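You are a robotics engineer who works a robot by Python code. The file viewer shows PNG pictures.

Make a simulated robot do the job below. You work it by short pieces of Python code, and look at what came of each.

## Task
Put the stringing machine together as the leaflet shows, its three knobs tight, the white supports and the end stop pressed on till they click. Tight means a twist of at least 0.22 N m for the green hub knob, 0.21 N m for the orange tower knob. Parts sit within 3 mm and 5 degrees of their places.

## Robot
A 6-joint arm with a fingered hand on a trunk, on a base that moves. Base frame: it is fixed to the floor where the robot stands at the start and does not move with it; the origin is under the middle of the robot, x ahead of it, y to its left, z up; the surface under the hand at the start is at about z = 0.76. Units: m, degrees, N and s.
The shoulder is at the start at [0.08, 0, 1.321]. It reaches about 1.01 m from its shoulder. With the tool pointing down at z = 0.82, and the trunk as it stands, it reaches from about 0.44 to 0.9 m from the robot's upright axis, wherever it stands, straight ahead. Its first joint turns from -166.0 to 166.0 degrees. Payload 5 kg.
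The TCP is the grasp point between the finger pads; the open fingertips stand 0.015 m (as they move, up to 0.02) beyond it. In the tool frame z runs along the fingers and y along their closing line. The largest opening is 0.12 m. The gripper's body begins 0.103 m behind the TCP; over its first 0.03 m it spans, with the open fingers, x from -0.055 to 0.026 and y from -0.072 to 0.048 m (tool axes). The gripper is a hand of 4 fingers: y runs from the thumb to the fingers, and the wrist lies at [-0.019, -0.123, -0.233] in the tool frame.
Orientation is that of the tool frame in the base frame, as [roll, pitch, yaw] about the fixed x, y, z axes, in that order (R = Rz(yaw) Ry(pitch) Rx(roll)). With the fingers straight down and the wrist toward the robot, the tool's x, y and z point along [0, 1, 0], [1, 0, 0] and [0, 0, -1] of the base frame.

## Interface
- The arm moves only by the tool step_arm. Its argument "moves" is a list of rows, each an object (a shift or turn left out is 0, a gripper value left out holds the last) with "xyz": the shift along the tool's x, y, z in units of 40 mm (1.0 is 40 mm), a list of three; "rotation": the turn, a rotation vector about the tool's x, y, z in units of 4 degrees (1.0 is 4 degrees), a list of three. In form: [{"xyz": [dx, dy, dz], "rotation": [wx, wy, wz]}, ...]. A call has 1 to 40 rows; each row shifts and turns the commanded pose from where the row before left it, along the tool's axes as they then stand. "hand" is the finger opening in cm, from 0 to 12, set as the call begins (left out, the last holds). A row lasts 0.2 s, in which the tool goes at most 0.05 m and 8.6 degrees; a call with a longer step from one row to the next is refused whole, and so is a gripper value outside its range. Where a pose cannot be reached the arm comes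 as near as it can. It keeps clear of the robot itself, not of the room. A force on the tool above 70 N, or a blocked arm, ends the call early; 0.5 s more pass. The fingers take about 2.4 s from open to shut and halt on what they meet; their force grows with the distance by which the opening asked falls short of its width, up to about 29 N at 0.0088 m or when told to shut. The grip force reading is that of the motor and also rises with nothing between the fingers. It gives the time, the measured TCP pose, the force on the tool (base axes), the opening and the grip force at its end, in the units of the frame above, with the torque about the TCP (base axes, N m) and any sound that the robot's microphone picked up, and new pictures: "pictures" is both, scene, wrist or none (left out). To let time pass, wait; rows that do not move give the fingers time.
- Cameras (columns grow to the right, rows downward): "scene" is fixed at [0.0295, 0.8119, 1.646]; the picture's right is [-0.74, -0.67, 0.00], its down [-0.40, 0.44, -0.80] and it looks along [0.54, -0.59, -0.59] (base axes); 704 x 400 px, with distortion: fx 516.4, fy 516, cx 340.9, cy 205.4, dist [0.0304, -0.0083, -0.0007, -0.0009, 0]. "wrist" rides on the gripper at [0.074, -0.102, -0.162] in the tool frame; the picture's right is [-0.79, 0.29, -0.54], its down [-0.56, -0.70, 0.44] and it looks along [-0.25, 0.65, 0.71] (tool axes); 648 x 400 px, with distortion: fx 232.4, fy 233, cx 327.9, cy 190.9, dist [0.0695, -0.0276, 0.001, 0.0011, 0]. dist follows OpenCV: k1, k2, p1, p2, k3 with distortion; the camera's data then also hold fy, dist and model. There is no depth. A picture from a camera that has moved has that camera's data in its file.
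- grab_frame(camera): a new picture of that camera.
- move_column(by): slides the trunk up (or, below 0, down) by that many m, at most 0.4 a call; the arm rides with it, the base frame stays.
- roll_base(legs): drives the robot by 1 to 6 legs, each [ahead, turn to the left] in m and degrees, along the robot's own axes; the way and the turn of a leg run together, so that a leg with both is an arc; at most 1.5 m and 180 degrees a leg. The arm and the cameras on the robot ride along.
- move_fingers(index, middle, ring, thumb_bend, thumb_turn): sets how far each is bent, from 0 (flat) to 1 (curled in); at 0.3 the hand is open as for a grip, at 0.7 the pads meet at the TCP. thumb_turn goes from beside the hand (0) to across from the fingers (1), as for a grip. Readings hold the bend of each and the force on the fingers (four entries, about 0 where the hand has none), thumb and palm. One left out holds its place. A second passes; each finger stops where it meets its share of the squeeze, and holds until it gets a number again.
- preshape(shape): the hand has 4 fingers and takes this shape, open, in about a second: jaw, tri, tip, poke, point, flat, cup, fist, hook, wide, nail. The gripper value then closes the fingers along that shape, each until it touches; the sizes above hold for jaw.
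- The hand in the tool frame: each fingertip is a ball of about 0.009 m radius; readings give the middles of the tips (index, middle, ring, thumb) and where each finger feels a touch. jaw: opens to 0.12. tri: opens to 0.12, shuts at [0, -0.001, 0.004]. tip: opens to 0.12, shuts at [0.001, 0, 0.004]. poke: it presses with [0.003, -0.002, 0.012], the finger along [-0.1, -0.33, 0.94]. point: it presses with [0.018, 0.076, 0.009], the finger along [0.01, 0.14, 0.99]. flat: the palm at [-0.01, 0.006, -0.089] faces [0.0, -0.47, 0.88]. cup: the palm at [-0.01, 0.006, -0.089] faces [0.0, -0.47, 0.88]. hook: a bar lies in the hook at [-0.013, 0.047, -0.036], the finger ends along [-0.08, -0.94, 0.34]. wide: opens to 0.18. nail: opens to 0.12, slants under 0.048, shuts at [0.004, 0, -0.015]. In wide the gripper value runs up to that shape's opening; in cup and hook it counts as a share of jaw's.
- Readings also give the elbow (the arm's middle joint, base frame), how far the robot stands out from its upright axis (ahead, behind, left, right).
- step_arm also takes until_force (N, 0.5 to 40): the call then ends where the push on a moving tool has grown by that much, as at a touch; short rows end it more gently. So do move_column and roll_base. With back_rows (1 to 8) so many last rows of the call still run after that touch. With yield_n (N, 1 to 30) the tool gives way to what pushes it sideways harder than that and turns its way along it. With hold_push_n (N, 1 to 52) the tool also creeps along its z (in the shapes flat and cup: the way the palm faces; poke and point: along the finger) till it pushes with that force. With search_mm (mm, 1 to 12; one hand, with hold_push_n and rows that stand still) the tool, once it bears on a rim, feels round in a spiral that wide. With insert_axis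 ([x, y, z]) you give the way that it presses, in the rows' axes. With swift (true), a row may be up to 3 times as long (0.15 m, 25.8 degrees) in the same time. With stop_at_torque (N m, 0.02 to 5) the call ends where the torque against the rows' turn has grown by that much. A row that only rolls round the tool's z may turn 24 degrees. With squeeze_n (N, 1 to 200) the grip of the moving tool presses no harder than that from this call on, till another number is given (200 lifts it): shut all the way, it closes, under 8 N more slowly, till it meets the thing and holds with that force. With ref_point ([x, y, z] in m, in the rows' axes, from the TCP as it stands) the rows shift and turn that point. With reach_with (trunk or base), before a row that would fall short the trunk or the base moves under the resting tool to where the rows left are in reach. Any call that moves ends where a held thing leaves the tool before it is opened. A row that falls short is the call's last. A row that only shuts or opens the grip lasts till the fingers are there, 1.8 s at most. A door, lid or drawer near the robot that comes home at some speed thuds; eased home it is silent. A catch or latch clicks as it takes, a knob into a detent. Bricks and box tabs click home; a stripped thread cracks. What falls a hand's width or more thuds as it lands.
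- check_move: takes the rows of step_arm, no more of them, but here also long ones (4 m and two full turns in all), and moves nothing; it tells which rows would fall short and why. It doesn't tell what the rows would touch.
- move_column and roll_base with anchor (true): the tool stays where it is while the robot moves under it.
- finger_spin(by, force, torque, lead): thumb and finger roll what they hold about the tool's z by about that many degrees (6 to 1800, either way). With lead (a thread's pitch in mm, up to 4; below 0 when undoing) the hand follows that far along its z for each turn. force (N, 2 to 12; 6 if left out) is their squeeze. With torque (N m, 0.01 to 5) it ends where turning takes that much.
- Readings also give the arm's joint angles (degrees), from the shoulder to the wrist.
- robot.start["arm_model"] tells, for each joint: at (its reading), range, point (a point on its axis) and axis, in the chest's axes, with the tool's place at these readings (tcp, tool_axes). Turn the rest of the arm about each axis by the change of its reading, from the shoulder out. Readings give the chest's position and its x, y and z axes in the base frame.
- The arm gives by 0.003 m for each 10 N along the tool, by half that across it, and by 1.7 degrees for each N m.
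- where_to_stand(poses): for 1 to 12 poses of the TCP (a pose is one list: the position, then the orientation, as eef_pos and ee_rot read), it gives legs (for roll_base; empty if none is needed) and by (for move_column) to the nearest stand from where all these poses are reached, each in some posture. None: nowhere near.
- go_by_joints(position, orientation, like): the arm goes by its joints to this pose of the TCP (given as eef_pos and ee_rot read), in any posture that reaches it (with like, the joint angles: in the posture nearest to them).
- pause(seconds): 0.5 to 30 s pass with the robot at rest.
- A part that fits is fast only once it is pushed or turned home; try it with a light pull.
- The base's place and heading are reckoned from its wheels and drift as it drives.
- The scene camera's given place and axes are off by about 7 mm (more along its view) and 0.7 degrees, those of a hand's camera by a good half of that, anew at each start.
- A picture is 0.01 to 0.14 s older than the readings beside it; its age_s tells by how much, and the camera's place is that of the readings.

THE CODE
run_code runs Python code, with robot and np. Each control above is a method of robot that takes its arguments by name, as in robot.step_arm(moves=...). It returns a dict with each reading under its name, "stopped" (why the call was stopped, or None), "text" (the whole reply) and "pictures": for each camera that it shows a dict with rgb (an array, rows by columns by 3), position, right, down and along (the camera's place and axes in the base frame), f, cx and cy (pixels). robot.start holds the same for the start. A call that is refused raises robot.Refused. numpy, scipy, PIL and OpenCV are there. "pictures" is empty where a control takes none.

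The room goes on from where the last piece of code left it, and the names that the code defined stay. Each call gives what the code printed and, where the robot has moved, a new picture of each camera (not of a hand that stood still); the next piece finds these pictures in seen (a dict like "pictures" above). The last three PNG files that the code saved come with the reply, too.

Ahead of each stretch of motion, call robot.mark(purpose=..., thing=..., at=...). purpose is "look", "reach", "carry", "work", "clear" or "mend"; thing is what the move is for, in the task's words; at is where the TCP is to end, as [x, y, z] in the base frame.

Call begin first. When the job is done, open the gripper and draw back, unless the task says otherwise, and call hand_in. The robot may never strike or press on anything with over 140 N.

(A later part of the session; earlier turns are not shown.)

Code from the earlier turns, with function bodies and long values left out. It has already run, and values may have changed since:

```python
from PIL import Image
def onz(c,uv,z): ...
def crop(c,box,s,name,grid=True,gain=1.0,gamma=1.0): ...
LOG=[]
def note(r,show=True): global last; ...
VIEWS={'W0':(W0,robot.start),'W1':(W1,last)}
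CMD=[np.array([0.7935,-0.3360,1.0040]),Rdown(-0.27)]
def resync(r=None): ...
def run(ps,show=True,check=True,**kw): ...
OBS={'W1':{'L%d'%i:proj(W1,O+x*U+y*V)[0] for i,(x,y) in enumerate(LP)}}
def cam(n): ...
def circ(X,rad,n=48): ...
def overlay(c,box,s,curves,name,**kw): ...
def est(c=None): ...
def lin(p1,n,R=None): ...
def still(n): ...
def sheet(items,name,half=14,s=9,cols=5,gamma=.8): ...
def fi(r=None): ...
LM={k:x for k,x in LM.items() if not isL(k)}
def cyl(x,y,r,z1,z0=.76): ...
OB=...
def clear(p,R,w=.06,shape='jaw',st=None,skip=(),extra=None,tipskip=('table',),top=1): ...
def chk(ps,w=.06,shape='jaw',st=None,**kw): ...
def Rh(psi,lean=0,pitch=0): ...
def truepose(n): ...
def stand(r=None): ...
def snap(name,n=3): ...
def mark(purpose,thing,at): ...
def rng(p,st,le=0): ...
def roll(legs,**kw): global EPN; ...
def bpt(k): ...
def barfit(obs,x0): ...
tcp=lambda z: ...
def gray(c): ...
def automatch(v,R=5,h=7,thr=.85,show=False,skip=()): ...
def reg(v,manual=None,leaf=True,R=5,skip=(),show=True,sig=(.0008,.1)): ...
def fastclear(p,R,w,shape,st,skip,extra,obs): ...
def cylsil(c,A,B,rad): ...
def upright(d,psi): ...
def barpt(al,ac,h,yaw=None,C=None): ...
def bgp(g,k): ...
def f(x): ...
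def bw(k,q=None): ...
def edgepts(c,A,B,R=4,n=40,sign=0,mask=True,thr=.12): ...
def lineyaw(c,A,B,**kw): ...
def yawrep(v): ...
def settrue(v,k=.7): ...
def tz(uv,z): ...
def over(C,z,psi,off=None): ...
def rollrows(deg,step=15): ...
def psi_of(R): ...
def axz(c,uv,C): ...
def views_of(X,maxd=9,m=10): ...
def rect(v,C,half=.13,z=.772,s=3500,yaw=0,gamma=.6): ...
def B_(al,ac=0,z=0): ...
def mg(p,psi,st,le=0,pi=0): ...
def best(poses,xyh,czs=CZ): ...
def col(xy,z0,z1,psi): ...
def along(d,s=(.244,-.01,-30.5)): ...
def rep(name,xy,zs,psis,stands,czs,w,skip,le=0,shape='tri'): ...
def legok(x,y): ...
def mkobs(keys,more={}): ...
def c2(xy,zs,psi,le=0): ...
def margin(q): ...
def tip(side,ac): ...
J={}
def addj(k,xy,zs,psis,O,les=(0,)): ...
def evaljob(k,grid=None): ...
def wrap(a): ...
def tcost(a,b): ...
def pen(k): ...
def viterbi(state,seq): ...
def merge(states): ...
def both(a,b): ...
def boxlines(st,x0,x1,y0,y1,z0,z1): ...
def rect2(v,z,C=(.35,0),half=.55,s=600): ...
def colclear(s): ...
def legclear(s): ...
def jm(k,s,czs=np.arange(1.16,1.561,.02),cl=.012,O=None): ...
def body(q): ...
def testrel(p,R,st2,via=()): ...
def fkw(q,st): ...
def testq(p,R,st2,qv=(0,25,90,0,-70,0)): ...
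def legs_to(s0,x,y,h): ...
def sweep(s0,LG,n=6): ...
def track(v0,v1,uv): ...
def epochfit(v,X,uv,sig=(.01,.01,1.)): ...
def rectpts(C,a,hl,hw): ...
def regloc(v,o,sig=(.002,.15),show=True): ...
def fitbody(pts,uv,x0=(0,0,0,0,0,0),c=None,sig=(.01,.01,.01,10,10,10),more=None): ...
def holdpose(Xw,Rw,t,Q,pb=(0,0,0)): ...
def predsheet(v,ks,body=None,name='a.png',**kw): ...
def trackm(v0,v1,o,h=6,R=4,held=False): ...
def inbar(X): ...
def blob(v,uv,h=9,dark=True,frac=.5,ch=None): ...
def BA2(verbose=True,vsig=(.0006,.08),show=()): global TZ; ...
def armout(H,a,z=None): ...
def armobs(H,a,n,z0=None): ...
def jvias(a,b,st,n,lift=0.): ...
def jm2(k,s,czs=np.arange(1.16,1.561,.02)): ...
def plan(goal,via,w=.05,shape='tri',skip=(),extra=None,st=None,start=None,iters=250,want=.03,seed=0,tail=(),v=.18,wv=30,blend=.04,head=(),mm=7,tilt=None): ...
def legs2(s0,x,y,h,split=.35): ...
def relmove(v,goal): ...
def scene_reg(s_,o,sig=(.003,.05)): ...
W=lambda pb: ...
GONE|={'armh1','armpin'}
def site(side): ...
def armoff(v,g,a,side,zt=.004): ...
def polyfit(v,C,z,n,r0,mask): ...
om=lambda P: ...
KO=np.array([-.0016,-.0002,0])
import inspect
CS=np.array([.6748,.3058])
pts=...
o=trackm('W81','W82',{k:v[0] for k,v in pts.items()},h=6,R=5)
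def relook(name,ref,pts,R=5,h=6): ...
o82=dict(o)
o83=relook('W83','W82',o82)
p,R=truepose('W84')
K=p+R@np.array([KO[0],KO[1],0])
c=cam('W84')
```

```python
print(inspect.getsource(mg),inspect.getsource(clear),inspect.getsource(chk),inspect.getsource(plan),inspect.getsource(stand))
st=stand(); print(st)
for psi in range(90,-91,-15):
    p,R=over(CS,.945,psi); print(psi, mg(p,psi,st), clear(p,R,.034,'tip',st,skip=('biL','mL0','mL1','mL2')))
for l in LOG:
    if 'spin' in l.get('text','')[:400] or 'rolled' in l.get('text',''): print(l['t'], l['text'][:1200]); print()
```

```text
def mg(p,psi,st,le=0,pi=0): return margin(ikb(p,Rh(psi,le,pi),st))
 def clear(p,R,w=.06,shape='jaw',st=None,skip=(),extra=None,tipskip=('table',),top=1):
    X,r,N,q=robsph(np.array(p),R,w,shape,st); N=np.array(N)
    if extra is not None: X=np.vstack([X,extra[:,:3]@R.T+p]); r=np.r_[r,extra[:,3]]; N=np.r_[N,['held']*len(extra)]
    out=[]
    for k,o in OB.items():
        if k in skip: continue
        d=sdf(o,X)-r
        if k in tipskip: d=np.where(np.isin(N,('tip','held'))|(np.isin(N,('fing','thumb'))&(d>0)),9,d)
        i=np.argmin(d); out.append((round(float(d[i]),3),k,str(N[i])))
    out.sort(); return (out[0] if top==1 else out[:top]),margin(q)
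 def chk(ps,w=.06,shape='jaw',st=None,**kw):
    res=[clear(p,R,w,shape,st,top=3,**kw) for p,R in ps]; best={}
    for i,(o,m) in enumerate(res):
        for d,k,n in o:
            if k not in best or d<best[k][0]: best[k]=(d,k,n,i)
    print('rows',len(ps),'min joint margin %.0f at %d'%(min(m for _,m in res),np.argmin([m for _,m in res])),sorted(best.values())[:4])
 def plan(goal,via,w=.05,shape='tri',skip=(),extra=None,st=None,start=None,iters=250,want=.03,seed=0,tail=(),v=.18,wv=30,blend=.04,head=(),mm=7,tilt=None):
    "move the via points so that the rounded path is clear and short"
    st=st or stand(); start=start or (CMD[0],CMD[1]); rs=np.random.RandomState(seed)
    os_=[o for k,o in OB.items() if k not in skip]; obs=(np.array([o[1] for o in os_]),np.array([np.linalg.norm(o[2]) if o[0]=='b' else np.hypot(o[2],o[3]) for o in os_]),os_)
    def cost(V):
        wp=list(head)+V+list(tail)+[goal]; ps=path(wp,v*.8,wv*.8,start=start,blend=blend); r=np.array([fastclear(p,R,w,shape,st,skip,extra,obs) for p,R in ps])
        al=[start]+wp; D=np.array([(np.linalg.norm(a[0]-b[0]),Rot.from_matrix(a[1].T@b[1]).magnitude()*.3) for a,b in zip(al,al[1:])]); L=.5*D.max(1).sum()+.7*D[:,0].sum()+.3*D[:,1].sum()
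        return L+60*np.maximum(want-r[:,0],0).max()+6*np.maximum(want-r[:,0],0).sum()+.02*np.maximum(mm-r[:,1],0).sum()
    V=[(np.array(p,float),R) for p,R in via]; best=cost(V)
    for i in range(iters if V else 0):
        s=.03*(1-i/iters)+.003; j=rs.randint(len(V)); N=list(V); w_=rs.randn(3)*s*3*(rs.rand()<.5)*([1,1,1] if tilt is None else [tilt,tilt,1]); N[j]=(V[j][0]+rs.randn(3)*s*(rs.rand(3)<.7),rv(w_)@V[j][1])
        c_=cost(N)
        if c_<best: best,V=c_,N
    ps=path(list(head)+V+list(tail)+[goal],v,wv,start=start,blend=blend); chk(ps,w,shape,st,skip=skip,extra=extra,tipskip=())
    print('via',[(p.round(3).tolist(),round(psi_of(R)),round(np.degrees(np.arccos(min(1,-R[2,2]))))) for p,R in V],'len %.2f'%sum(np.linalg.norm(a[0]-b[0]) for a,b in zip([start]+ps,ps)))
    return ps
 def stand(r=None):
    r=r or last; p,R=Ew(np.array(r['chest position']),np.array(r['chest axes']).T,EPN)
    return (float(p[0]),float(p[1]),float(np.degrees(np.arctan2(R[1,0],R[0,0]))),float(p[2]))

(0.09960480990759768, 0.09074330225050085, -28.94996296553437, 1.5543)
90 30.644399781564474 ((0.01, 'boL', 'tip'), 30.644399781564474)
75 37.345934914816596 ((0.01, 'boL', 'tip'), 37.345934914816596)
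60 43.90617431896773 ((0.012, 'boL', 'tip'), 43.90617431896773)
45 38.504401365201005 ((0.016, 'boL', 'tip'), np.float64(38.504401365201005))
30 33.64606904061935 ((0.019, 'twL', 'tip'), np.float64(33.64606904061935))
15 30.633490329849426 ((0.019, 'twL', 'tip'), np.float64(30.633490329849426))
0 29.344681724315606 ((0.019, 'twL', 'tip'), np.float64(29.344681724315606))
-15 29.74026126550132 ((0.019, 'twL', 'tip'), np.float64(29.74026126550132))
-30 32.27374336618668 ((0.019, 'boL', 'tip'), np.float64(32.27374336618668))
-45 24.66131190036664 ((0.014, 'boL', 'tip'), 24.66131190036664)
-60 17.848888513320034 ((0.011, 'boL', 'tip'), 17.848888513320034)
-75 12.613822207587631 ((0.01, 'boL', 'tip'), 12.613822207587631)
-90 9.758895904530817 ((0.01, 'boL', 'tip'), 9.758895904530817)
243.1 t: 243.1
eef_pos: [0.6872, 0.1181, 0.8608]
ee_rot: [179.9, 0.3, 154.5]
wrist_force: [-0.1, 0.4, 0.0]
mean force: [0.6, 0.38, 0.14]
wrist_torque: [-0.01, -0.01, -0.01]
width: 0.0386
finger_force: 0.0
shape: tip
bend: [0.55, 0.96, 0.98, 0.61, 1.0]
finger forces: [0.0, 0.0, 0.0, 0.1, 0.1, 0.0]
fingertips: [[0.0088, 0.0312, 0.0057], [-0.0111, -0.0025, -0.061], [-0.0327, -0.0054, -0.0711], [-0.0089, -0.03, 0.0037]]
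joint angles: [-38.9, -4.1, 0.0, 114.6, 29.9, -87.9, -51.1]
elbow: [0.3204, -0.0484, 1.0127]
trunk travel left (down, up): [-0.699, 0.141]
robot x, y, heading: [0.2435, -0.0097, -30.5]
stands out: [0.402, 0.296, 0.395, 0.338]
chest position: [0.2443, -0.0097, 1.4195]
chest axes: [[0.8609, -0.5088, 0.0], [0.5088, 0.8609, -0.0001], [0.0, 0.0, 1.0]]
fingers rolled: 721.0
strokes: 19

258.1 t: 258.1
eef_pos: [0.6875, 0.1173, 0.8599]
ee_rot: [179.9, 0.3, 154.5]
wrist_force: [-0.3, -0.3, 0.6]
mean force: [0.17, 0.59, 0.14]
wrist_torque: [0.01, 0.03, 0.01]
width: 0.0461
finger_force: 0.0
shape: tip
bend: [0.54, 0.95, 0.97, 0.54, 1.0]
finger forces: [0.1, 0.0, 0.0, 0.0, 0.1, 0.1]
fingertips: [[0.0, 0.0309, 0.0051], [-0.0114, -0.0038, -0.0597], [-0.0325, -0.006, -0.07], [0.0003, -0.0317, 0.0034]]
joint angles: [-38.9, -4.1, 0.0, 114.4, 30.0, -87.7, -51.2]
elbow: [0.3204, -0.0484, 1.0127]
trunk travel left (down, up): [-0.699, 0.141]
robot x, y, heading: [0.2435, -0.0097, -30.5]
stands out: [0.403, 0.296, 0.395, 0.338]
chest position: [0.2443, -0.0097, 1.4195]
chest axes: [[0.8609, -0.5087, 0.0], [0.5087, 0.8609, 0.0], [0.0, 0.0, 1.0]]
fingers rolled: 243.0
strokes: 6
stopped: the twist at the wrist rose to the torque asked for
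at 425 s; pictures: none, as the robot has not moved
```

```python
mark('work','orange tower knob',[*CS,.944])
r=robot.step_arm(moves=rollrows(120,14),hold_push_n=3,stop_at_torque=.28,ref_point=[KO[0],KO[1],0]); note(r); fi(); resync(); print(r['text'][-600:])
snap('W85'); print(est())
c=cam('W85'); crop(c,(280,200,380,280),10,'a.png',gamma=.7)
```

```text
t 427.8 pos [0.6794, 0.3034, 0.9472] rot [179.8, -0.1, 59.7] F [-0.2, 3.0, 4.3] T [0.0, -0.03, 0.05] w 0.0265 ff 18.1 q [-66.6, 16.1, 0.0, 81.2, -34.3, -82.7, 67.8] stop None
   tips [0.0033, 0.0193, 0.006] [-0.0107, -0.0032, -0.0688] [-0.0002, -0.0234, 0.0036] forces [15.9, 0.0, 0.0, 0.0, 17.3, 0.0] bend [0.62, 1.0, 1.0, 0.61, 1.0]

fingertips: [[0.0033, 0.0193, 0.006], [-0.0107, -0.0032, -0.0688], [-0.033, -0.0047, -0.0785], [-0.0002, -0.0234, 0.0036]]
touch: [[0.0007, 0.0147, 0.0046], -, -, [-0.0008, -0.0158, 0.003]]
joint angles: [-66.6, 16.1, 0.0, 81.2, -34.3, -82.7, 67.8]
elbow: [0.2925, 0.1412, 1.1769]
joints allow a turn about the tool's z of: [80.0, -170.0]
trunk travel left (down, up): [-0.834, 0.006]
robot x, y, heading: [0.0964, 0.0853, -29.0]
stands out: [0.452, 0.296, 0.562, 0.338]
chest position: [0.1019, 0.0898, 1.554]
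chest axes: [[0.873, -0.4878, 0.0006], [0.4878, 0.873, -0.0004], [-0.0003, 0.0006, 1.0]]
(array([0.6766, 0.308 , 0.9465]), array([[ 0.5009,  0.8655,  0.0038],
       [ 0.8655, -0.5009, -0.    ],
       [ 0.0019,  0.0033, -1.    ]]))
at 428 s; pictures: scene, wrist, a.png
```

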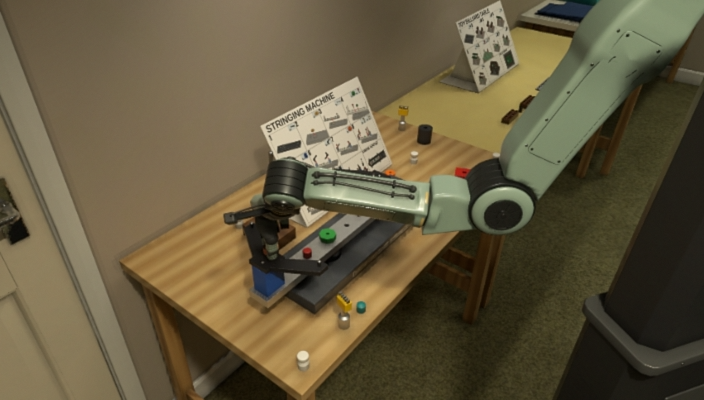

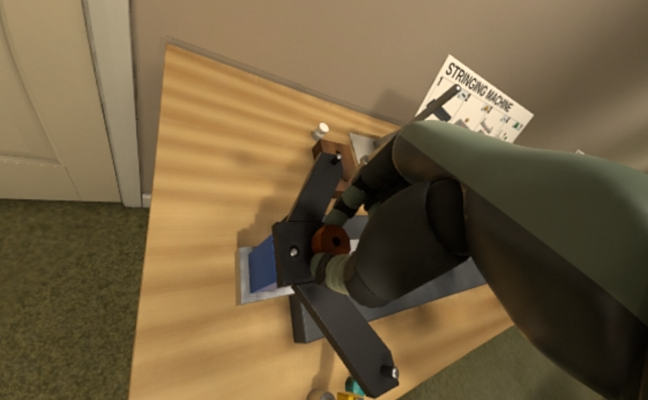

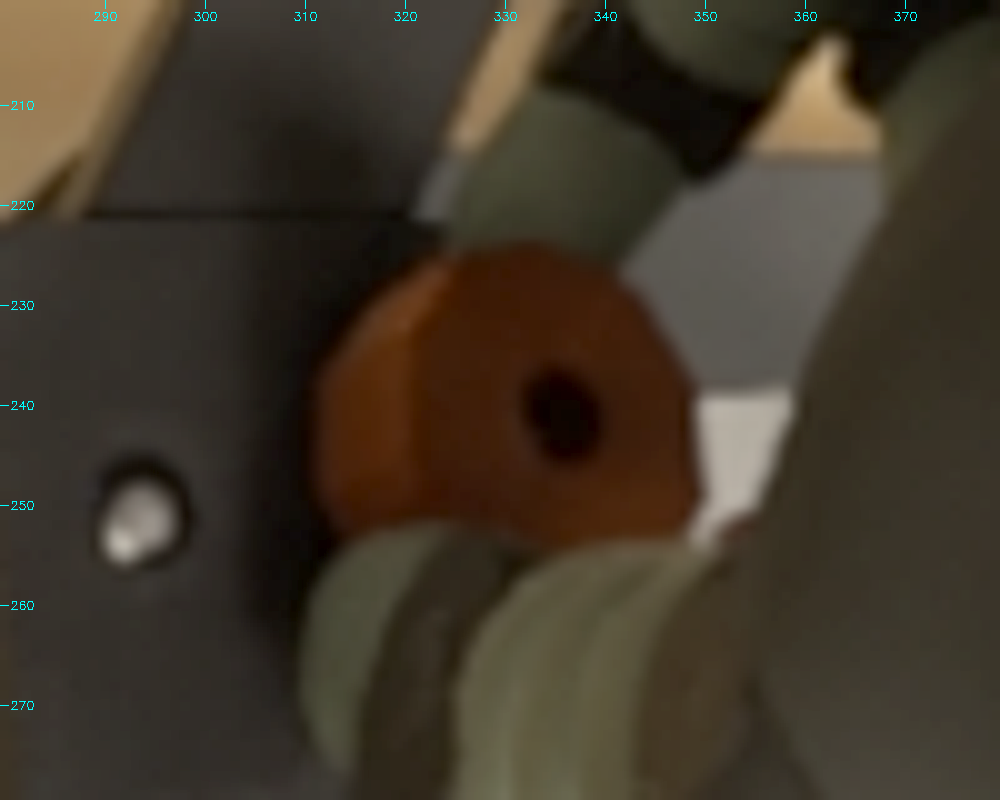

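```python
r=robot.finger_spin(by=1100,lead=1.5,torque=.1,force=6); note(r); fi(); resync(); print(r['text'][-300:])
snap('W86'); print(est())
c=cam('W86'); crop(c,(280,200,380,280),10,'a.png',gamma=.6)
```

```text
t 485.1 pos [0.6794, 0.3036, 0.9409] rot [-179.8, 0.3, 58.1] F [0.0, 0.0, 0.3] T [0.03, -0.01, 0.03] w 0.0485 ff 0.1 q [-66.8, 16.9, 0.0, 79.3, -34.5, -83.2, 69.8] stop the twist at the wrist rose to the torque asked for
   tips [-0.0003, 0.0314, 0.0046] [-0.0124, -0.005, -0.0553] [-0.0001, -0.0331, 0.0032] forces [0.0, 0.1, 0.0, 0.1, 0.0, 0.1] bend [0.54, 0.93, 0.95, 0.54, 1.0]
 heading: [0.0964, 0.0853, -29.0]
stands out: [0.462, 0.296, 0.568, 0.338]
chest position: [0.1032, 0.0888, 1.5555]
chest axes: [[0.873, -0.4878, -0.0001], [0.4878, 0.873, -0.0002], [0.0002, 0.0002, 1.0]]
fingers rolled: 1077.0
strokes: 24
stopped: the twist at the wrist rose to the torque asked for
(array([0.676 , 0.3081, 0.9406]), array([[ 0.526 ,  0.8505, -0.0045],
       [ 0.8505, -0.526 , -0.0018],
       [-0.0039, -0.0029, -1.    ]]))
at 485 s; pictures: scene, wrist, a.png
```

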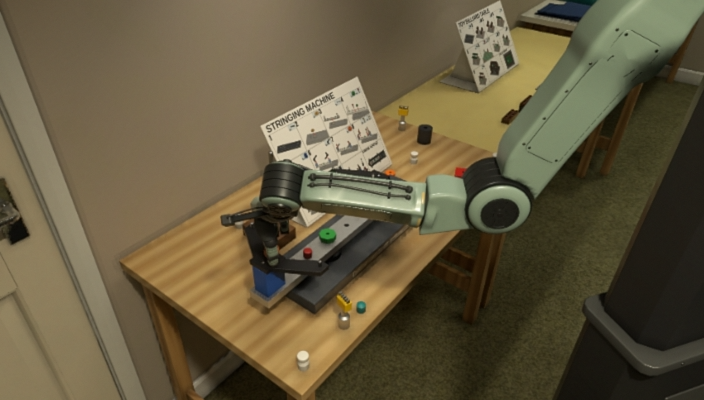

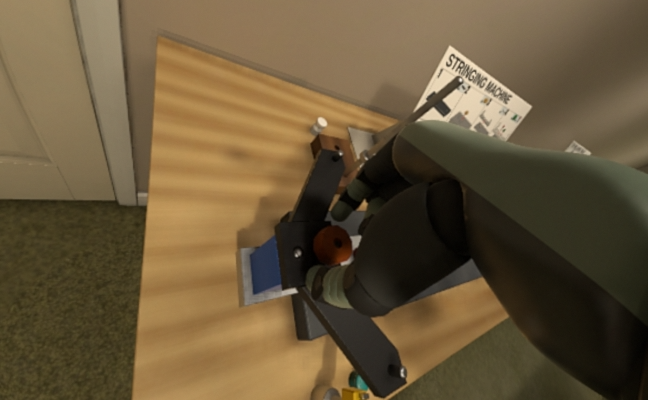

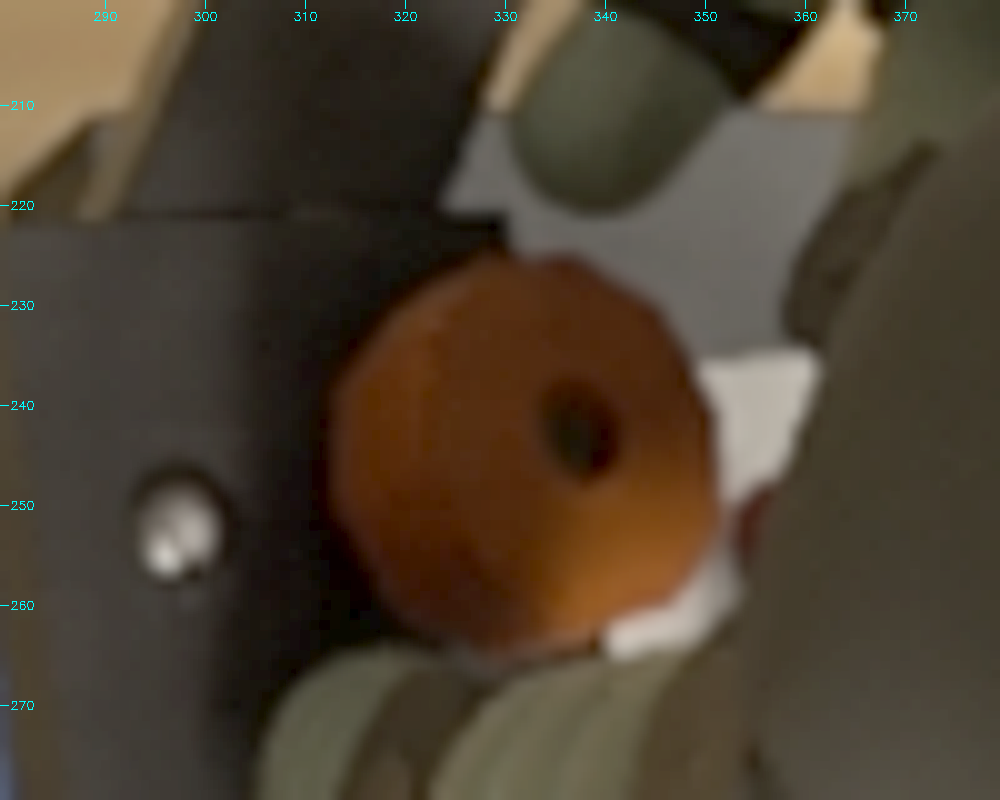

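```python
for l in LOG:
    if 258<l['t']<275: print(l['t'],l['eef_pos'],l['ee_rot'],l['wrist_force'],l['wrist_torque'],l['width'],l['finger_force'],l['stopped'])
for z in (-.003,-.0015,0): print(tz((337.3,242.8),z), tz((335.2,240.7),z))
v='W86'; p,R=truepose(v); c=cam(v); Ck=onz(c,np.array((337.3,242.8)),p[2]+.0015); print(p,Ck,psi_of(R))
om_=lambda P:(P[:,0]-P[:,2])/(P.sum(1)+20)*255
res=polyfit(v,Ck,Ck[2],10,.0155,om_)
a=np.radians(res[2]+18+36*np.arange(11)); rr=res[1]/np.cos(np.radians(18))
poly=lambda z:np.c_[res[0][0]+rr*np.cos(a),res[0][1]+rr*np.sin(a),0*a+z]
overlay(c,(295,210,370,275),13,[poly(Ck[2]),poly(Ck[2]-.019)],'a.png',gamma=.6)
```

```text
258.1 [0.6875, 0.1173, 0.8599] [179.9, 0.3, 154.5] [-0.3, -0.3, 0.6] [0.01, 0.03, 0.01] 0.0461 0.0 the twist at the wrist rose to the torque asked for
260.4 [0.6848, 0.1188, 0.86] [179.9, 0.3, 159.9] [2.6, -1.2, 0.1] [0.03, -0.01, -0.04] 0.0353 21.8 None
263.8 [0.6846, 0.1191, 0.8599] [-180.0, -0.1, 145.1] [0.3, -0.1, 0.2] [0.01, -0.01, 0.24] 0.0345 22.1 stopped in row 7: the torque grew by the amount asked; the commanded pose is now the measured one
264.8 [0.6845, 0.1189, 0.8601] [179.8, -0.2, 141.5] [3.4, -1.8, -0.4] [0.05, -0.05, 0.3] 0.0337 21.5 None
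266.6 [0.6847, 0.1191, 0.8593] [179.9, -0.3, 141.0] [-0.1, -0.4, -0.1] [-0.01, 0.0, -0.01] 0.0562 0.2 None
268.8 [0.6849, 0.1195, 0.9935] [179.9, -0.3, 141.0] [0.1, -0.2, 0.5] [0.0, 0.01, -0.02] 0.0562 0.1 None
269.7 [0.685, 0.1196, 0.9939] [179.9, -0.3, 141.0] [0.2, 0.2, 0.3] [-0.01, -0.01, 0.0] 0.1092 0.1 None
273.2 [1.0011, 0.196, 1.0] [-180.0, 0.3, 61.9] [0.4, -0.2, 0.0] [-0.03, -0.02, 0.01] 0.0577 0.0 None
[-0.0032 -0.0022 -0.003 ] [-0.0008 -0.0016 -0.003 ]
[-0.004  -0.0012 -0.0015] [-0.0015 -0.0006 -0.0015]
[-0.0047 -0.0003  0.    ] [-0.0022  0.0003  0.    ]
[0.676  0.3083 0.9404] [0.6729 0.3055 0.9419] -31.792486102792093
centre [0.6727 0.3081] apothem 0.0162 flats at 1.2 med res 0.62 mm
at 485 s; pictures: a.png
```

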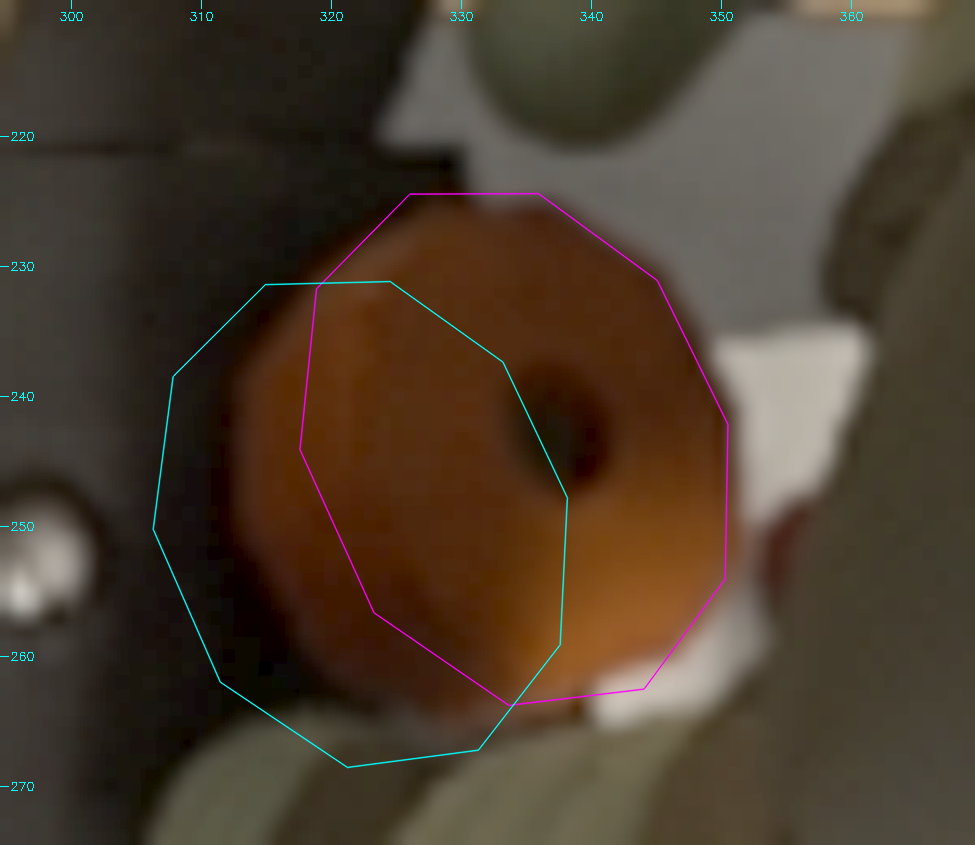

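```python
CMD[0],CMD[1]=truepose('W86')
p1=CMD[0]+CMD[1]@np.array([-.0032,-.001,-.0005]); R1=Rh(-33)
r=run(lin(p1,2,R1),show=False)
r=run(still(7),hand=0,squeeze_n=22); fi()
r=robot.step_arm(moves=[{'rotation':[0,0,.6]}]*16,stop_at_torque=.27); note(r); fi(); resync()
```

```text
{"joints allow a turn about the tool's z of": [70.0, -170.0]}
t 489.1 pos [0.6768, 0.3027, 0.9411] rot [-179.9, -0.2, 57.0] F [0.9, 1.4, 0.0] T [-0.02, -0.02, 0.0] w 0.0288 ff 9.8 q [-66.9, 16.4, 0.0, 80.0, -34.7, -83.6, 70.7] stop None
{'mean force': [0.1, 0.53, 0.02], 'touch': [[-0.0003, 0.0164, 0.0039], None, None, [-0.0013, -0.016, 0.0025]], "joints allow a turn about the tool's z of": [70.0, -170.0]}
   meas-cmd mm [0.  0.8 0.2] deg [ 0.22 -0.02  0.25]
   tips [0.0012, 0.0218, 0.0043] [-0.0109, -0.0027, -0.0692] [-0.0001, -0.0236, 0.0017] forces [8.8, 0.0, 0.0, 0.1, 9.1, 0.0] bend [0.61, 1.0, 1.0, 0.61, 1.0]
t 492.3 pos [0.6762, 0.3019, 0.9407] rot [-180.0, -0.5, 34.2] F [-0.1, 0.2, 0.2] T [0.0, -0.02, 0.28] w 0.0261 ff 22.1 q [-68.5, 23.7, 0.0, 68.8, -37.1, -94.8, 92.9] stop stopped in row 11: the torque grew by the amount asked; the commanded pose is now the measured one
   tips [0.001, 0.0214, 0.0037] [-0.0109, -0.0027, -0.0692] [-0.0029, -0.0222, 0.003] forces [20.9, 0.0, 0.1, 0.1, 20.4, 0.0] bend [0.62, 1.0, 1.0, 0.61, 1.0]
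at 492 s; pictures: scene, wrist
```

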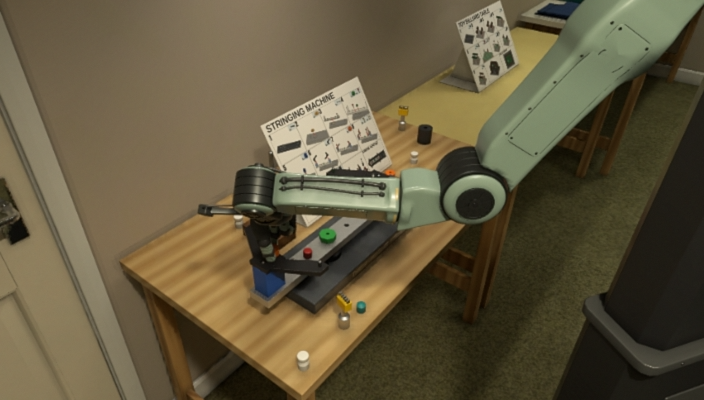

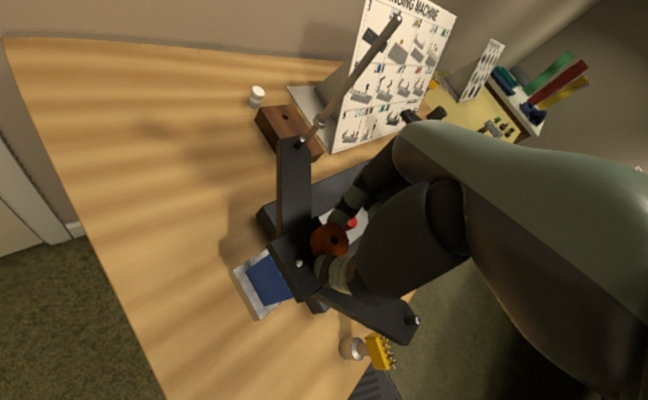

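```python
snap('W87'); CMD[0],CMD[1]=est(); st=stand(); print(CMD,st)
OB['knL']=cyl([*CS],.0165,.9232,.9425) if True else None
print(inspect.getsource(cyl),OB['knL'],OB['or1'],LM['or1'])
print({k:v for k,v in J.items()})
for psi in (-75,-83,-90):
  for cz in (1.28,1.32,1.36):
    s_=(*st[:3],cz); p,R=over(LM['or1'][:2],.777,psi,off=(-.0005,0)); print(psi,cz,round(mg(p,psi,s_),1),clear(p,R,.045,'tip',s_,skip=('or1',),top=3)[0])
```

```text
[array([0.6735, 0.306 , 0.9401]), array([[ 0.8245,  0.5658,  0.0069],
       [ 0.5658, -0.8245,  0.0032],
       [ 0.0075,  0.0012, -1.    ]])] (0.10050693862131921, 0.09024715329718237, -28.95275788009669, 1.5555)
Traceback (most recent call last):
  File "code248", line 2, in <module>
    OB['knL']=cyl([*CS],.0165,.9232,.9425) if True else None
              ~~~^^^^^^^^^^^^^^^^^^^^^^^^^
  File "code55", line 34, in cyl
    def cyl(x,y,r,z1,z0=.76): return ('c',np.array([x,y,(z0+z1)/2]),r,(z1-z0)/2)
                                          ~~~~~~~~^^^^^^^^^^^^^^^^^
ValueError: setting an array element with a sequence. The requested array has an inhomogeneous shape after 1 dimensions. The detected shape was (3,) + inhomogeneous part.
at 492 s; pictures: none, as the robot has not moved
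```

```python
OB['knL']=cyl(CS[0],CS[1],.0165,.9425,.9232)
print(OB['or1'],LM['or1'])
for k,v in J.items(): print(k,v)
for psi in (-75,-83,-90):
  for cz in (1.28,1.32,1.36):
    s_=(*st[:3],cz); p,R=over(LM['or1'][:2],.777,psi,off=(-.0005,0)); print(psi,cz,round(mg(p,psi,s_),1),clear(p,R,.045,'tip',s_,skip=('or1',),top=3)[0])
for l in LOG:
    if 400<l['t']<422: print(l['t'],l['eef_pos'],l['ee_rot'],l['wrist_force'],l['width'],l['finger_force'],l['chest position'][2],l['stopped'])
```

```text
.5  ,  0.   ],
       [ 0.5  , -0.866,  0.   ],
       [ 0.   ,  0.   , -1.   ]]))], [(array([0.527, 0.18 , 0.78 ]), array([[-0.866,  0.5  ,  0.   ],
       [ 0.5  ,  0.866,  0.   ],
       [ 0.   ,  0.   , -1.   ]])), (array([0.527, 0.18 , 0.84 ]), array([[-0.866,  0.5  ,  0.   ],
       [ 0.5  ,  0.866,  0.   ],
       [ 0.   ,  0.   , -1.   ]]))], [(array([0.527, 0.18 , 0.78 ]), array([[ 1.,  0.,  0.],
       [ 0., -1.,  0.],
       [ 0.,  0., -1.]])), (array([0.527, 0.18 , 0.84 ]), array([[ 1.,  0.,  0.],
       [ 0., -1.,  0.],
       [ 0.,  0., -1.]]))], [(array([0.527, 0.18 , 0.78 ]), array([[-1.,  0.,  0.],
       [ 0.,  1.,  0.],
       [ 0.,  0., -1.]])), (array([0.527, 0.18 , 0.84 ]), array([[-1.,  0.,  0.],
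       [ 0.,  1.,  0.],
       [ 0.,  0., -1.]]))], [(array([0.527, 0.18 , 0.78 ]), array([[-0.866, -0.5  ,  0.   ],
       [-0.5  ,  0.866,  0.   ],
       [ 0.   ,  0.   , -1.   ]])), (array([0.527, 0.18 , 0.84 ]), array([[-0.866, -0.5  ,  0.   ],
       [-0.5  ,  0.866,  0.   ],
       [ 0.   ,  0.   , -1.   ]]))], [(array([0.527, 0.18 , 0.78 ]), array([[ 0.866, -0.5  ,  0.   ],
       [-0.5  , -0.866,  0.   ],
       [ 0.   ,  0.   , -1.   ]])), (array([0.527, 0.18 , 0.84 ]), array([[ 0.866, -0.5  ,  0.   ],
       [-0.5  , -0.866,  0.   ],
       [ 0.   ,  0.   , -1.   ]]))]], (array([[ 0.9189, -0.1517,  0.8944],
       [ 0.6746,  0.3189,  0.89  ],
       [ 0.6974, -0.0769,  0.89  ],
       [ 0.7261,  0.2943,  0.925 ],
       [ 0.6263,  0.2886,  0.925 ],
       [ 0.7457, -0.0466,  0.925 ],
       [ 0.6459, -0.0523,  0.925 ]]), array([0.2587, 0.0619, 0.0619, 0.0688, 0.0688, 0.0688, 0.0688]), [('b', array([ 0.9189, -0.1517,  0.8944]), array([0.005 , 0.2104, 0.1505]), array([[ 0.8691, -0.0622,  0.4907],
       [ 0.0539,  0.9981,  0.0311],
       [-0.4917, -0.0006,  0.8708]])), ('b', array([0.6746, 0.3189, 0.89  ]), array([0.02 , 0.027, 0.052]), array([[ 0.9983, -0.0576,  0.    ],
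       [ 0.0576,  0.9983,  0.    ],
       [ 0.    ,  0.    ,  1.    ]])), ('b', array([ 0.6974, -0.0769,  0.89  ]), array([0.02 , 0.027, 0.052]), array([[ 0.9983, -0.0576,  0.    ],
       [ 0.0576,  0.9983,  0.    ],
       [ 0.    ,  0.    ,  1.    ]])), ('b', array([0.7261, 0.2943, 0.925 ]), array([0.0652, 0.016 , 0.015 ]), array([[ 0.9234,  0.3839,  0.    ],
       [-0.3839,  0.9234,  0.    ],
       [ 0.    ,  0.    ,  1.    ]])), ('b', array([0.6263, 0.2886, 0.925 ]), array([0.0652, 0.016 , 0.015 ]), array([[-0.8731,  0.4875,  0.    ],
       [-0.4875, -0.8731, -0.    ],
       [-0.    ,  0.    ,  1.    ]])), ('b', array([ 0.7457, -0.0466,  0.925 ]), array([0.0652, 0.016 , 0.015 ]), array([[ 0.8731, -0.4875,  0.    ],
       [ 0.4875,  0.8731,  0.    ],
       [ 0.    ,  0.    ,  1.    ]])), ('b', array([ 0.6459, -0.0523,  0.925 ]), array([0.0652, 0.016 , 0.015 ]), array([[-0.9234, -0.3839,  0.    ],
       [ 0.3839, -0.9234,  0.    ],
       [ 0.    ,  0.    ,  1.    ]]))]))
teal ([[(array([ 0.7072, -0.2274,  1.13  ]), array([[ 0.,  1.,  0.],
       [ 1.,  0.,  0.],
       [ 0.,  0., -1.]])), (array([ 0.7072, -0.2274,  1.18  ]), array([[ 0.,  1.,  0.],
       [ 1.,  0.,  0.],
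       [ 0.,  0., -1.]]))], [(array([ 0.7072, -0.2274,  1.13  ]), array([[ 0.5  ,  0.866,  0.   ],
       [ 0.866, -0.5  ,  0.   ],
       [ 0.   ,  0.   , -1.   ]])), (array([ 0.7072, -0.2274,  1.18  ]), array([[ 0.5  ,  0.866,  0.   ],
       [ 0.866, -0.5  ,  0.   ],
       [ 0.   ,  0.   , -1.   ]]))], [(array([ 0.7072, -0.2274,  1.13  ]), array([[-0.5  ,  0.866,  0.   ],
       [ 0.866,  0.5  ,  0.   ],
       [ 0.   ,  0.   , -1.   ]])), (array([ 0.7072, -0.2274,  1.18  ]), array([[-0.5  ,  0.866,  0.   ],
       [ 0.866,  0.5  ,  0.   ],
       [ 0.   ,  0.   , -1.   ]]))], [(array([ 0.7072, -0.2274,  1.13  ]), array([[ 0.866,  0.5  ,  0.   ],
       [ 0.5  , -0.866,  0.   ],
       [ 0.   ,  0.   , -1.   ]])), (array([ 0.7072, -0.2274,  1.18  ]), array([[ 0.866,  0.5  ,  0.   ],
       [ 0.5  , -0.866,  0.   ],
       [ 0.   ,  0.   , -1.   ]]))], [(array([ 0.7072, -0.2274,  1.13  ]), array([[-0.866,  0.5  ,  0.   ],
       [ 0.5  ,  0.866,  0.   ],
       [ 0.   ,  0.   , -1.   ]])), (array([ 0.7072, -0.2274,  1.18  ]), array([[-0.866,  0.5  ,  0.   ],
       [ 0.5  ,  0.866,  0.   ],
       [ 0.   ,  0.   , -1.   ]]))], [(array([ 0.7072, -0.2274,  1.13  ]), array([[ 1.,  0.,  0.],
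       [ 0., -1.,  0.],
       [ 0.,  0., -1.]])), (array([ 0.7072, -0.2274,  1.18  ]), array([[ 1.,  0.,  0.],
       [ 0., -1.,  0.],
       [ 0.,  0., -1.]]))], [(array([ 0.7072, -0.2274,  1.13  ]), array([[-1.,  0.,  0.],
       [ 0.,  1.,  0.],
       [ 0.,  0., -1.]])), (array([ 0.7072, -0.2274,  1.18  ]), array([[-1.,  0.,  0.],
       [ 0.,  1.,  0.],
       [ 0.,  0., -1.]]))], [(array([ 0.7072, -0.2274,  1.13  ]), array([[-0.866, -0.5  ,  0.   ],
       [-0.5  ,  0.866,  0.   ],
       [ 0.   ,  0.   , -1.   ]])), (array([ 0.7072, -0.2274,  1.18  ]), array([[-0.866, -0.5  ,  0.   ],
       [-0.5  ,  0.866,  0.   ],
       [ 0.   ,  0.   , -1.   ]]))], [(array([ 0.7072, -0.2274,  1.13  ]), array([[ 0.866, -0.5  ,  0.   ],
       [-0.5  , -0.866,  0.   ],
       [ 0.   ,  0.   , -1.   ]])), (array([ 0.7072, -0.2274,  1.18  ]), array([[ 0.866, -0.5  ,  0.   ],
       [-0.5  , -0.866,  0.   ],
       [ 0.   ,  0.   , -1.   ]]))]], (array([[ 0.9189, -0.1517,  0.8944]]), array([0.2587]), [('b', array([ 0.9189, -0.1517,  0.8944]), array([0.005 , 0.2104, 0.1505]), array([[ 0.8691, -0.0622,  0.4907],
       [ 0.0539,  0.9981,  0.0311],
       [-0.4917, -0.0006,  0.8708]]))]))
cl R lean ([[(array([ 0.6932, -0.0037,  0.912 ]), array([[-0.0522,  0.9983,  0.0243],
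       [ 0.9048,  0.0576, -0.4219],
       [-0.4226,  0.    , -0.9063]])), (array([ 0.6932, -0.0037,  0.97  ]), array([[-0.0522,  0.9983,  0.0243],
       [ 0.9048,  0.0576, -0.4219],
       [-0.4226,  0.    , -0.9063]]))]], (array([[ 0.8467,  0.1418,  0.898 ],
       [ 0.9189, -0.1517,  0.8944]]), array([0.1382, 0.2587]), [('c', array([0.8467, 0.1418, 0.898 ]), 0.007, 0.138), ('b', array([ 0.9189, -0.1517,  0.8944]), array([0.005 , 0.2104, 0.1505]), array([[ 0.8691, -0.0622,  0.4907],
       [ 0.0539,  0.9981,  0.0311],
       [-0.4917, -0.0006,  0.8708]]))]))
-75 1.28 39.7 [(0.001, 'plate', 'thumb'), (0.017, 'leaflet', 'tip'), (0.022, 'leafbase', 'tip')]
-75 1.32 34.4 [(0.001, 'plate', 'thumb'), (0.017, 'leaflet', 'tip'), (0.022, 'leafbase', 'tip')]
-75 1.36 23.9 [(0.001, 'plate', 'thumb'), (0.017, 'leaflet', 'tip'), (0.022, 'leafbase', 'tip')]
-83 1.28 36.5 [(0.006, 'plate', 'thumb'), (0.021, 'leaflet', 'tip'), (0.026, 'leafbase', 'tip')]
-83 1.32 28.1 [(0.006, 'plate', 'thumb'), (0.021, 'leaflet', 'tip'), (0.026, 'leafbase', 'tip')]
-83 1.36 14.3 [(0.006, 'plate', 'thumb'), (0.021, 'leaflet', 'tip'), (0.026, 'leafbase', 'tip')]
-90 1.28 30.5 [(0.011, 'plate', 'thumb'), (0.019, 'leaflet', 'cam'), (0.026, 'leafbase', 'tip')]
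-90 1.32 20.2 [(0.011, 'plate', 'thumb'), (0.019, 'leaflet', 'cam'), (0.026, 'leafbase', 'tip')]
-90 1.36 -99 [(0.011, 'plate', 'thumb'), (0.019, 'leaflet', 'cam'), (0.026, 'leafbase', 'tip')]
400.9 [0.7002, -0.0801, 0.9666] [179.8, 0.3, -177.2] [-0.3, -1.1, -2.9] 0.0455 24.2 1.5551 None
401.9 [0.7023, -0.079, 0.9607] [178.7, 1.8, -177.7] [-0.2, 0.4, -2.6] 0.0455 24.7 1.5552 None
405.1 [0.6999, -0.0802, 0.9275] [178.8, 1.8, -177.6] [-0.1, 1.1, -0.1] 0.0456 25.0 1.5544 None
406.8 [0.7012, -0.0802, 0.9279] [178.6, 2.0, -177.7] [-0.9, -1.0, -0.9] 0.066 0.1 1.5544 None
408.3 [0.6978, -0.0766, 0.9767] [-179.8, 0.2, 179.8] [0.4, 0.2, -0.2] 0.0663 0.0 1.5544 None
409.2 [0.6979, -0.0769, 0.9767] [-179.9, 0.2, 179.8] [0.4, -0.4, -0.7] 0.1093 0.1 1.5544 None
414.2 [0.5361, 0.1141, 0.8213] [179.6, -0.1, 150.8] [1.1, -0.2, 0.6] 0.0446 0.0 1.5544 None
415.6 [0.5327, 0.1114, 0.7784] [-179.8, 0.2, 150.4] [1.0, -0.7, -0.2] 0.0423 0.1 1.5544 None
417.5 [0.5328, 0.1113, 0.7788] [-179.8, 0.2, 150.4] [0.0, 0.7, -0.2] 0.0291 8.6 1.5544 None
420.6 [0.6805, 0.2987, 0.998] [-180.0, 0.0, 179.6] [-0.9, 0.5, -0.3] 0.0272 8.0 1.5544 None
at 492 s; pictures: none, as the robot has not moved
```

```python
print(LM['or1'],OB['or1'])
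st=stand(); C1=LM['or1'][:2].copy()
goal=over(C1,1.065,-85,off=(-.0005,0))
up=(CMD[0]+np.array([0,0,.045]),CMD[1])
ps=plan(goal,[(np.array([.72,.08,1.03]),Rh(-65))],w=.046,shape='tip',skip=('knL','biL','boL','mL0','mL1','mL2','twL'),head=[up],iters=120,v=.22)
chk([(goal[0]-[0,0,d],goal[1]) for d in (0,)],.046,'tip',st)
for d in np.arange(0,.26,.05): print(round(d,2),clear(goal[0]-[0,0,d],goal[1],.046,'tip',(*st[:3],st[3]-d),top=2))
```

```text
[ 0.8162 -0.3043  0.7788] ('c', array([ 0.816 , -0.3045,  0.7695]), 0.016, 0.009500000000000008)
rows 18 min joint margin 14 at 3 [(0.074, 'bsL', 'tip', 0), (0.075, 'mR2', 'tip', 8), (0.092, 'bar', 'tip', 0), (0.096, 'biR', 'tip', 9)]
via [([0.726, 0.084, 1.014], -66, 1)] len 0.66
rows 1 min joint margin 35 at 0 [(0.163, 'leaflet', 'tip', 0), (0.191, 'prop2', 'tip', 0), (0.226, 'mR0', 'tip', 0)]
0.0 ([(0.163, 'leaflet', 'tip'), (0.191, 'prop2', 'tip')], 34.77127067497642)
0.05 ([(0.138, 'leaflet', 'tip'), (0.157, 'prop2', 'tip')], 34.77127067497642)
0.1 ([(0.113, 'leaflet', 'tip'), (0.133, 'prop2', 'tip')], 34.77127067497642)
0.15 ([(0.089, 'leaflet', 'tip'), (0.105, 'plate', 'tip')], 34.77127067497642)
0.2 ([(0.057, 'plate', 'tip'), (0.064, 'leaflet', 'tip')], 34.77127067497642)
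0.25 ([(0.014, 'plate', 'tip'), (0.025, 'or1', 'tip')], 34.77127067497642)
at 492 s; pictures: none, as the robot has not moved
```

```python
mark('clear','orange tower knob',up[0])
r=run(still(3),hand=4.5,show=False); fi()
mark('reach','orange tower knob',[*C1,.778])
r=run(ps)
snap('W88')
r=robot.move_column(by=-.245); note(r); resync()
snap('W89'); print(est())
```

```text
{'mean force': [-0.07, -0.4, 0.44], "joints allow a turn about the tool's z of": [50.0, -200.0]}
   tips [0.0, 0.0321, 0.0052] [-0.0105, -0.0042, -0.0565] [-0.0008, -0.0329, 0.0025] forces [0.0, 0.1, 0.0, 0.1, 0.0, 0.1] bend [0.54, 0.93, 0.95, 0.54, 1.0]
t 498.1 pos [0.8105, -0.3105, 1.0663] rot [179.9, 0.0, 4.1] F [0.2, -0.8, -0.2] T [-0.02, -0.02, 0.01] w 0.0474 ff 0.0 q [-7.8, 44.4, 0.0, 53.4, -33.4, -81.5, 64.8] stop None
{"joints allow a turn about the tool's z of": [20.0, -120.0]}
   meas-cmd mm [-6.9 -1.5  1.3] deg [-0.1  -0.01 -0.66]
t 501.7 pos [0.8109, -0.3111, 0.8214] rot [179.8, 0.0, 4.1] F [0.6, 0.1, 1.0] T [0.01, 0.0, 0.0] w 0.0474 ff 0.1 q [-7.9, 44.6, 0.0, 53.2, -33.5, -81.4, 64.8] stop None
(array([ 0.8101, -0.3055,  0.822 ]), array([[ 0.9972,  0.0752,  0.0015],
       [ 0.0752, -0.9972, -0.0039],
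       [ 0.0012,  0.0041, -1.    ]]))
at 502 s; pictures: scene, wrist
```

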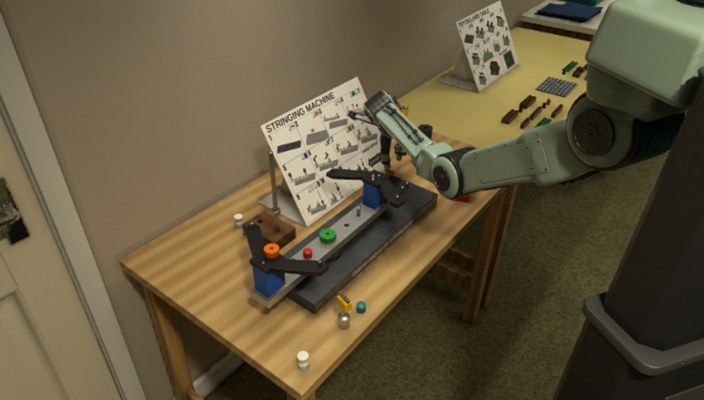

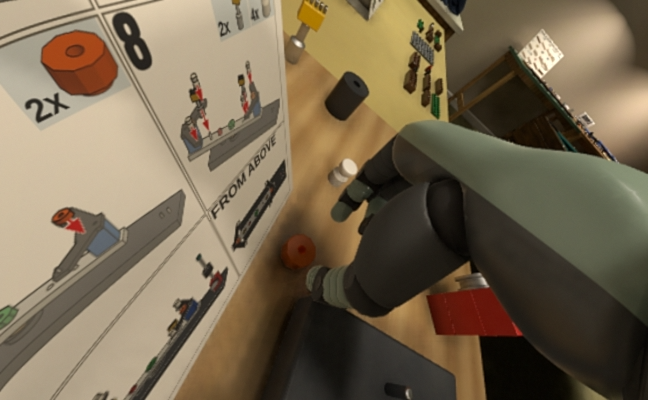

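```python
v='W89'; reg(v); c=cam(v); p,R=truepose(v); print(p,psi_of(R))
uv=blob(v,(302.5,248.5),h=6); print(uv,onz(c,uv,.7788))
Ck=onz(c,uv,.7788)
a=np.radians(25+18+36*np.arange(11)); rr=.01535/np.cos(np.radians(18))
poly=lambda z:np.c_[Ck[0]+rr*np.cos(a),Ck[1]+rr*np.sin(a),0*a+z]
overlay(c,(265,220,335,285),13,[poly(.7788),poly(.76)],'a.png',gamma=.6)
crop(c,(150,0,330,270),5,'b.png',grid=False)
Image.fromarray(VIEWS['W88'][0]['rgb']).resize((1296,800)).save('c.png')
```

```text
reg W89 ['wtop'] 0 rms 0.25 corr mm [-0.6  0.  -0. ] [ 0.    0.02 -0.06]
[ 0.8092 -0.3049  0.8224] -85.76809737339151
[301.6367 249.469 ] [ 0.8169 -0.3037  0.7788]
at 502 s; pictures: a.png, b.png, c.png
```

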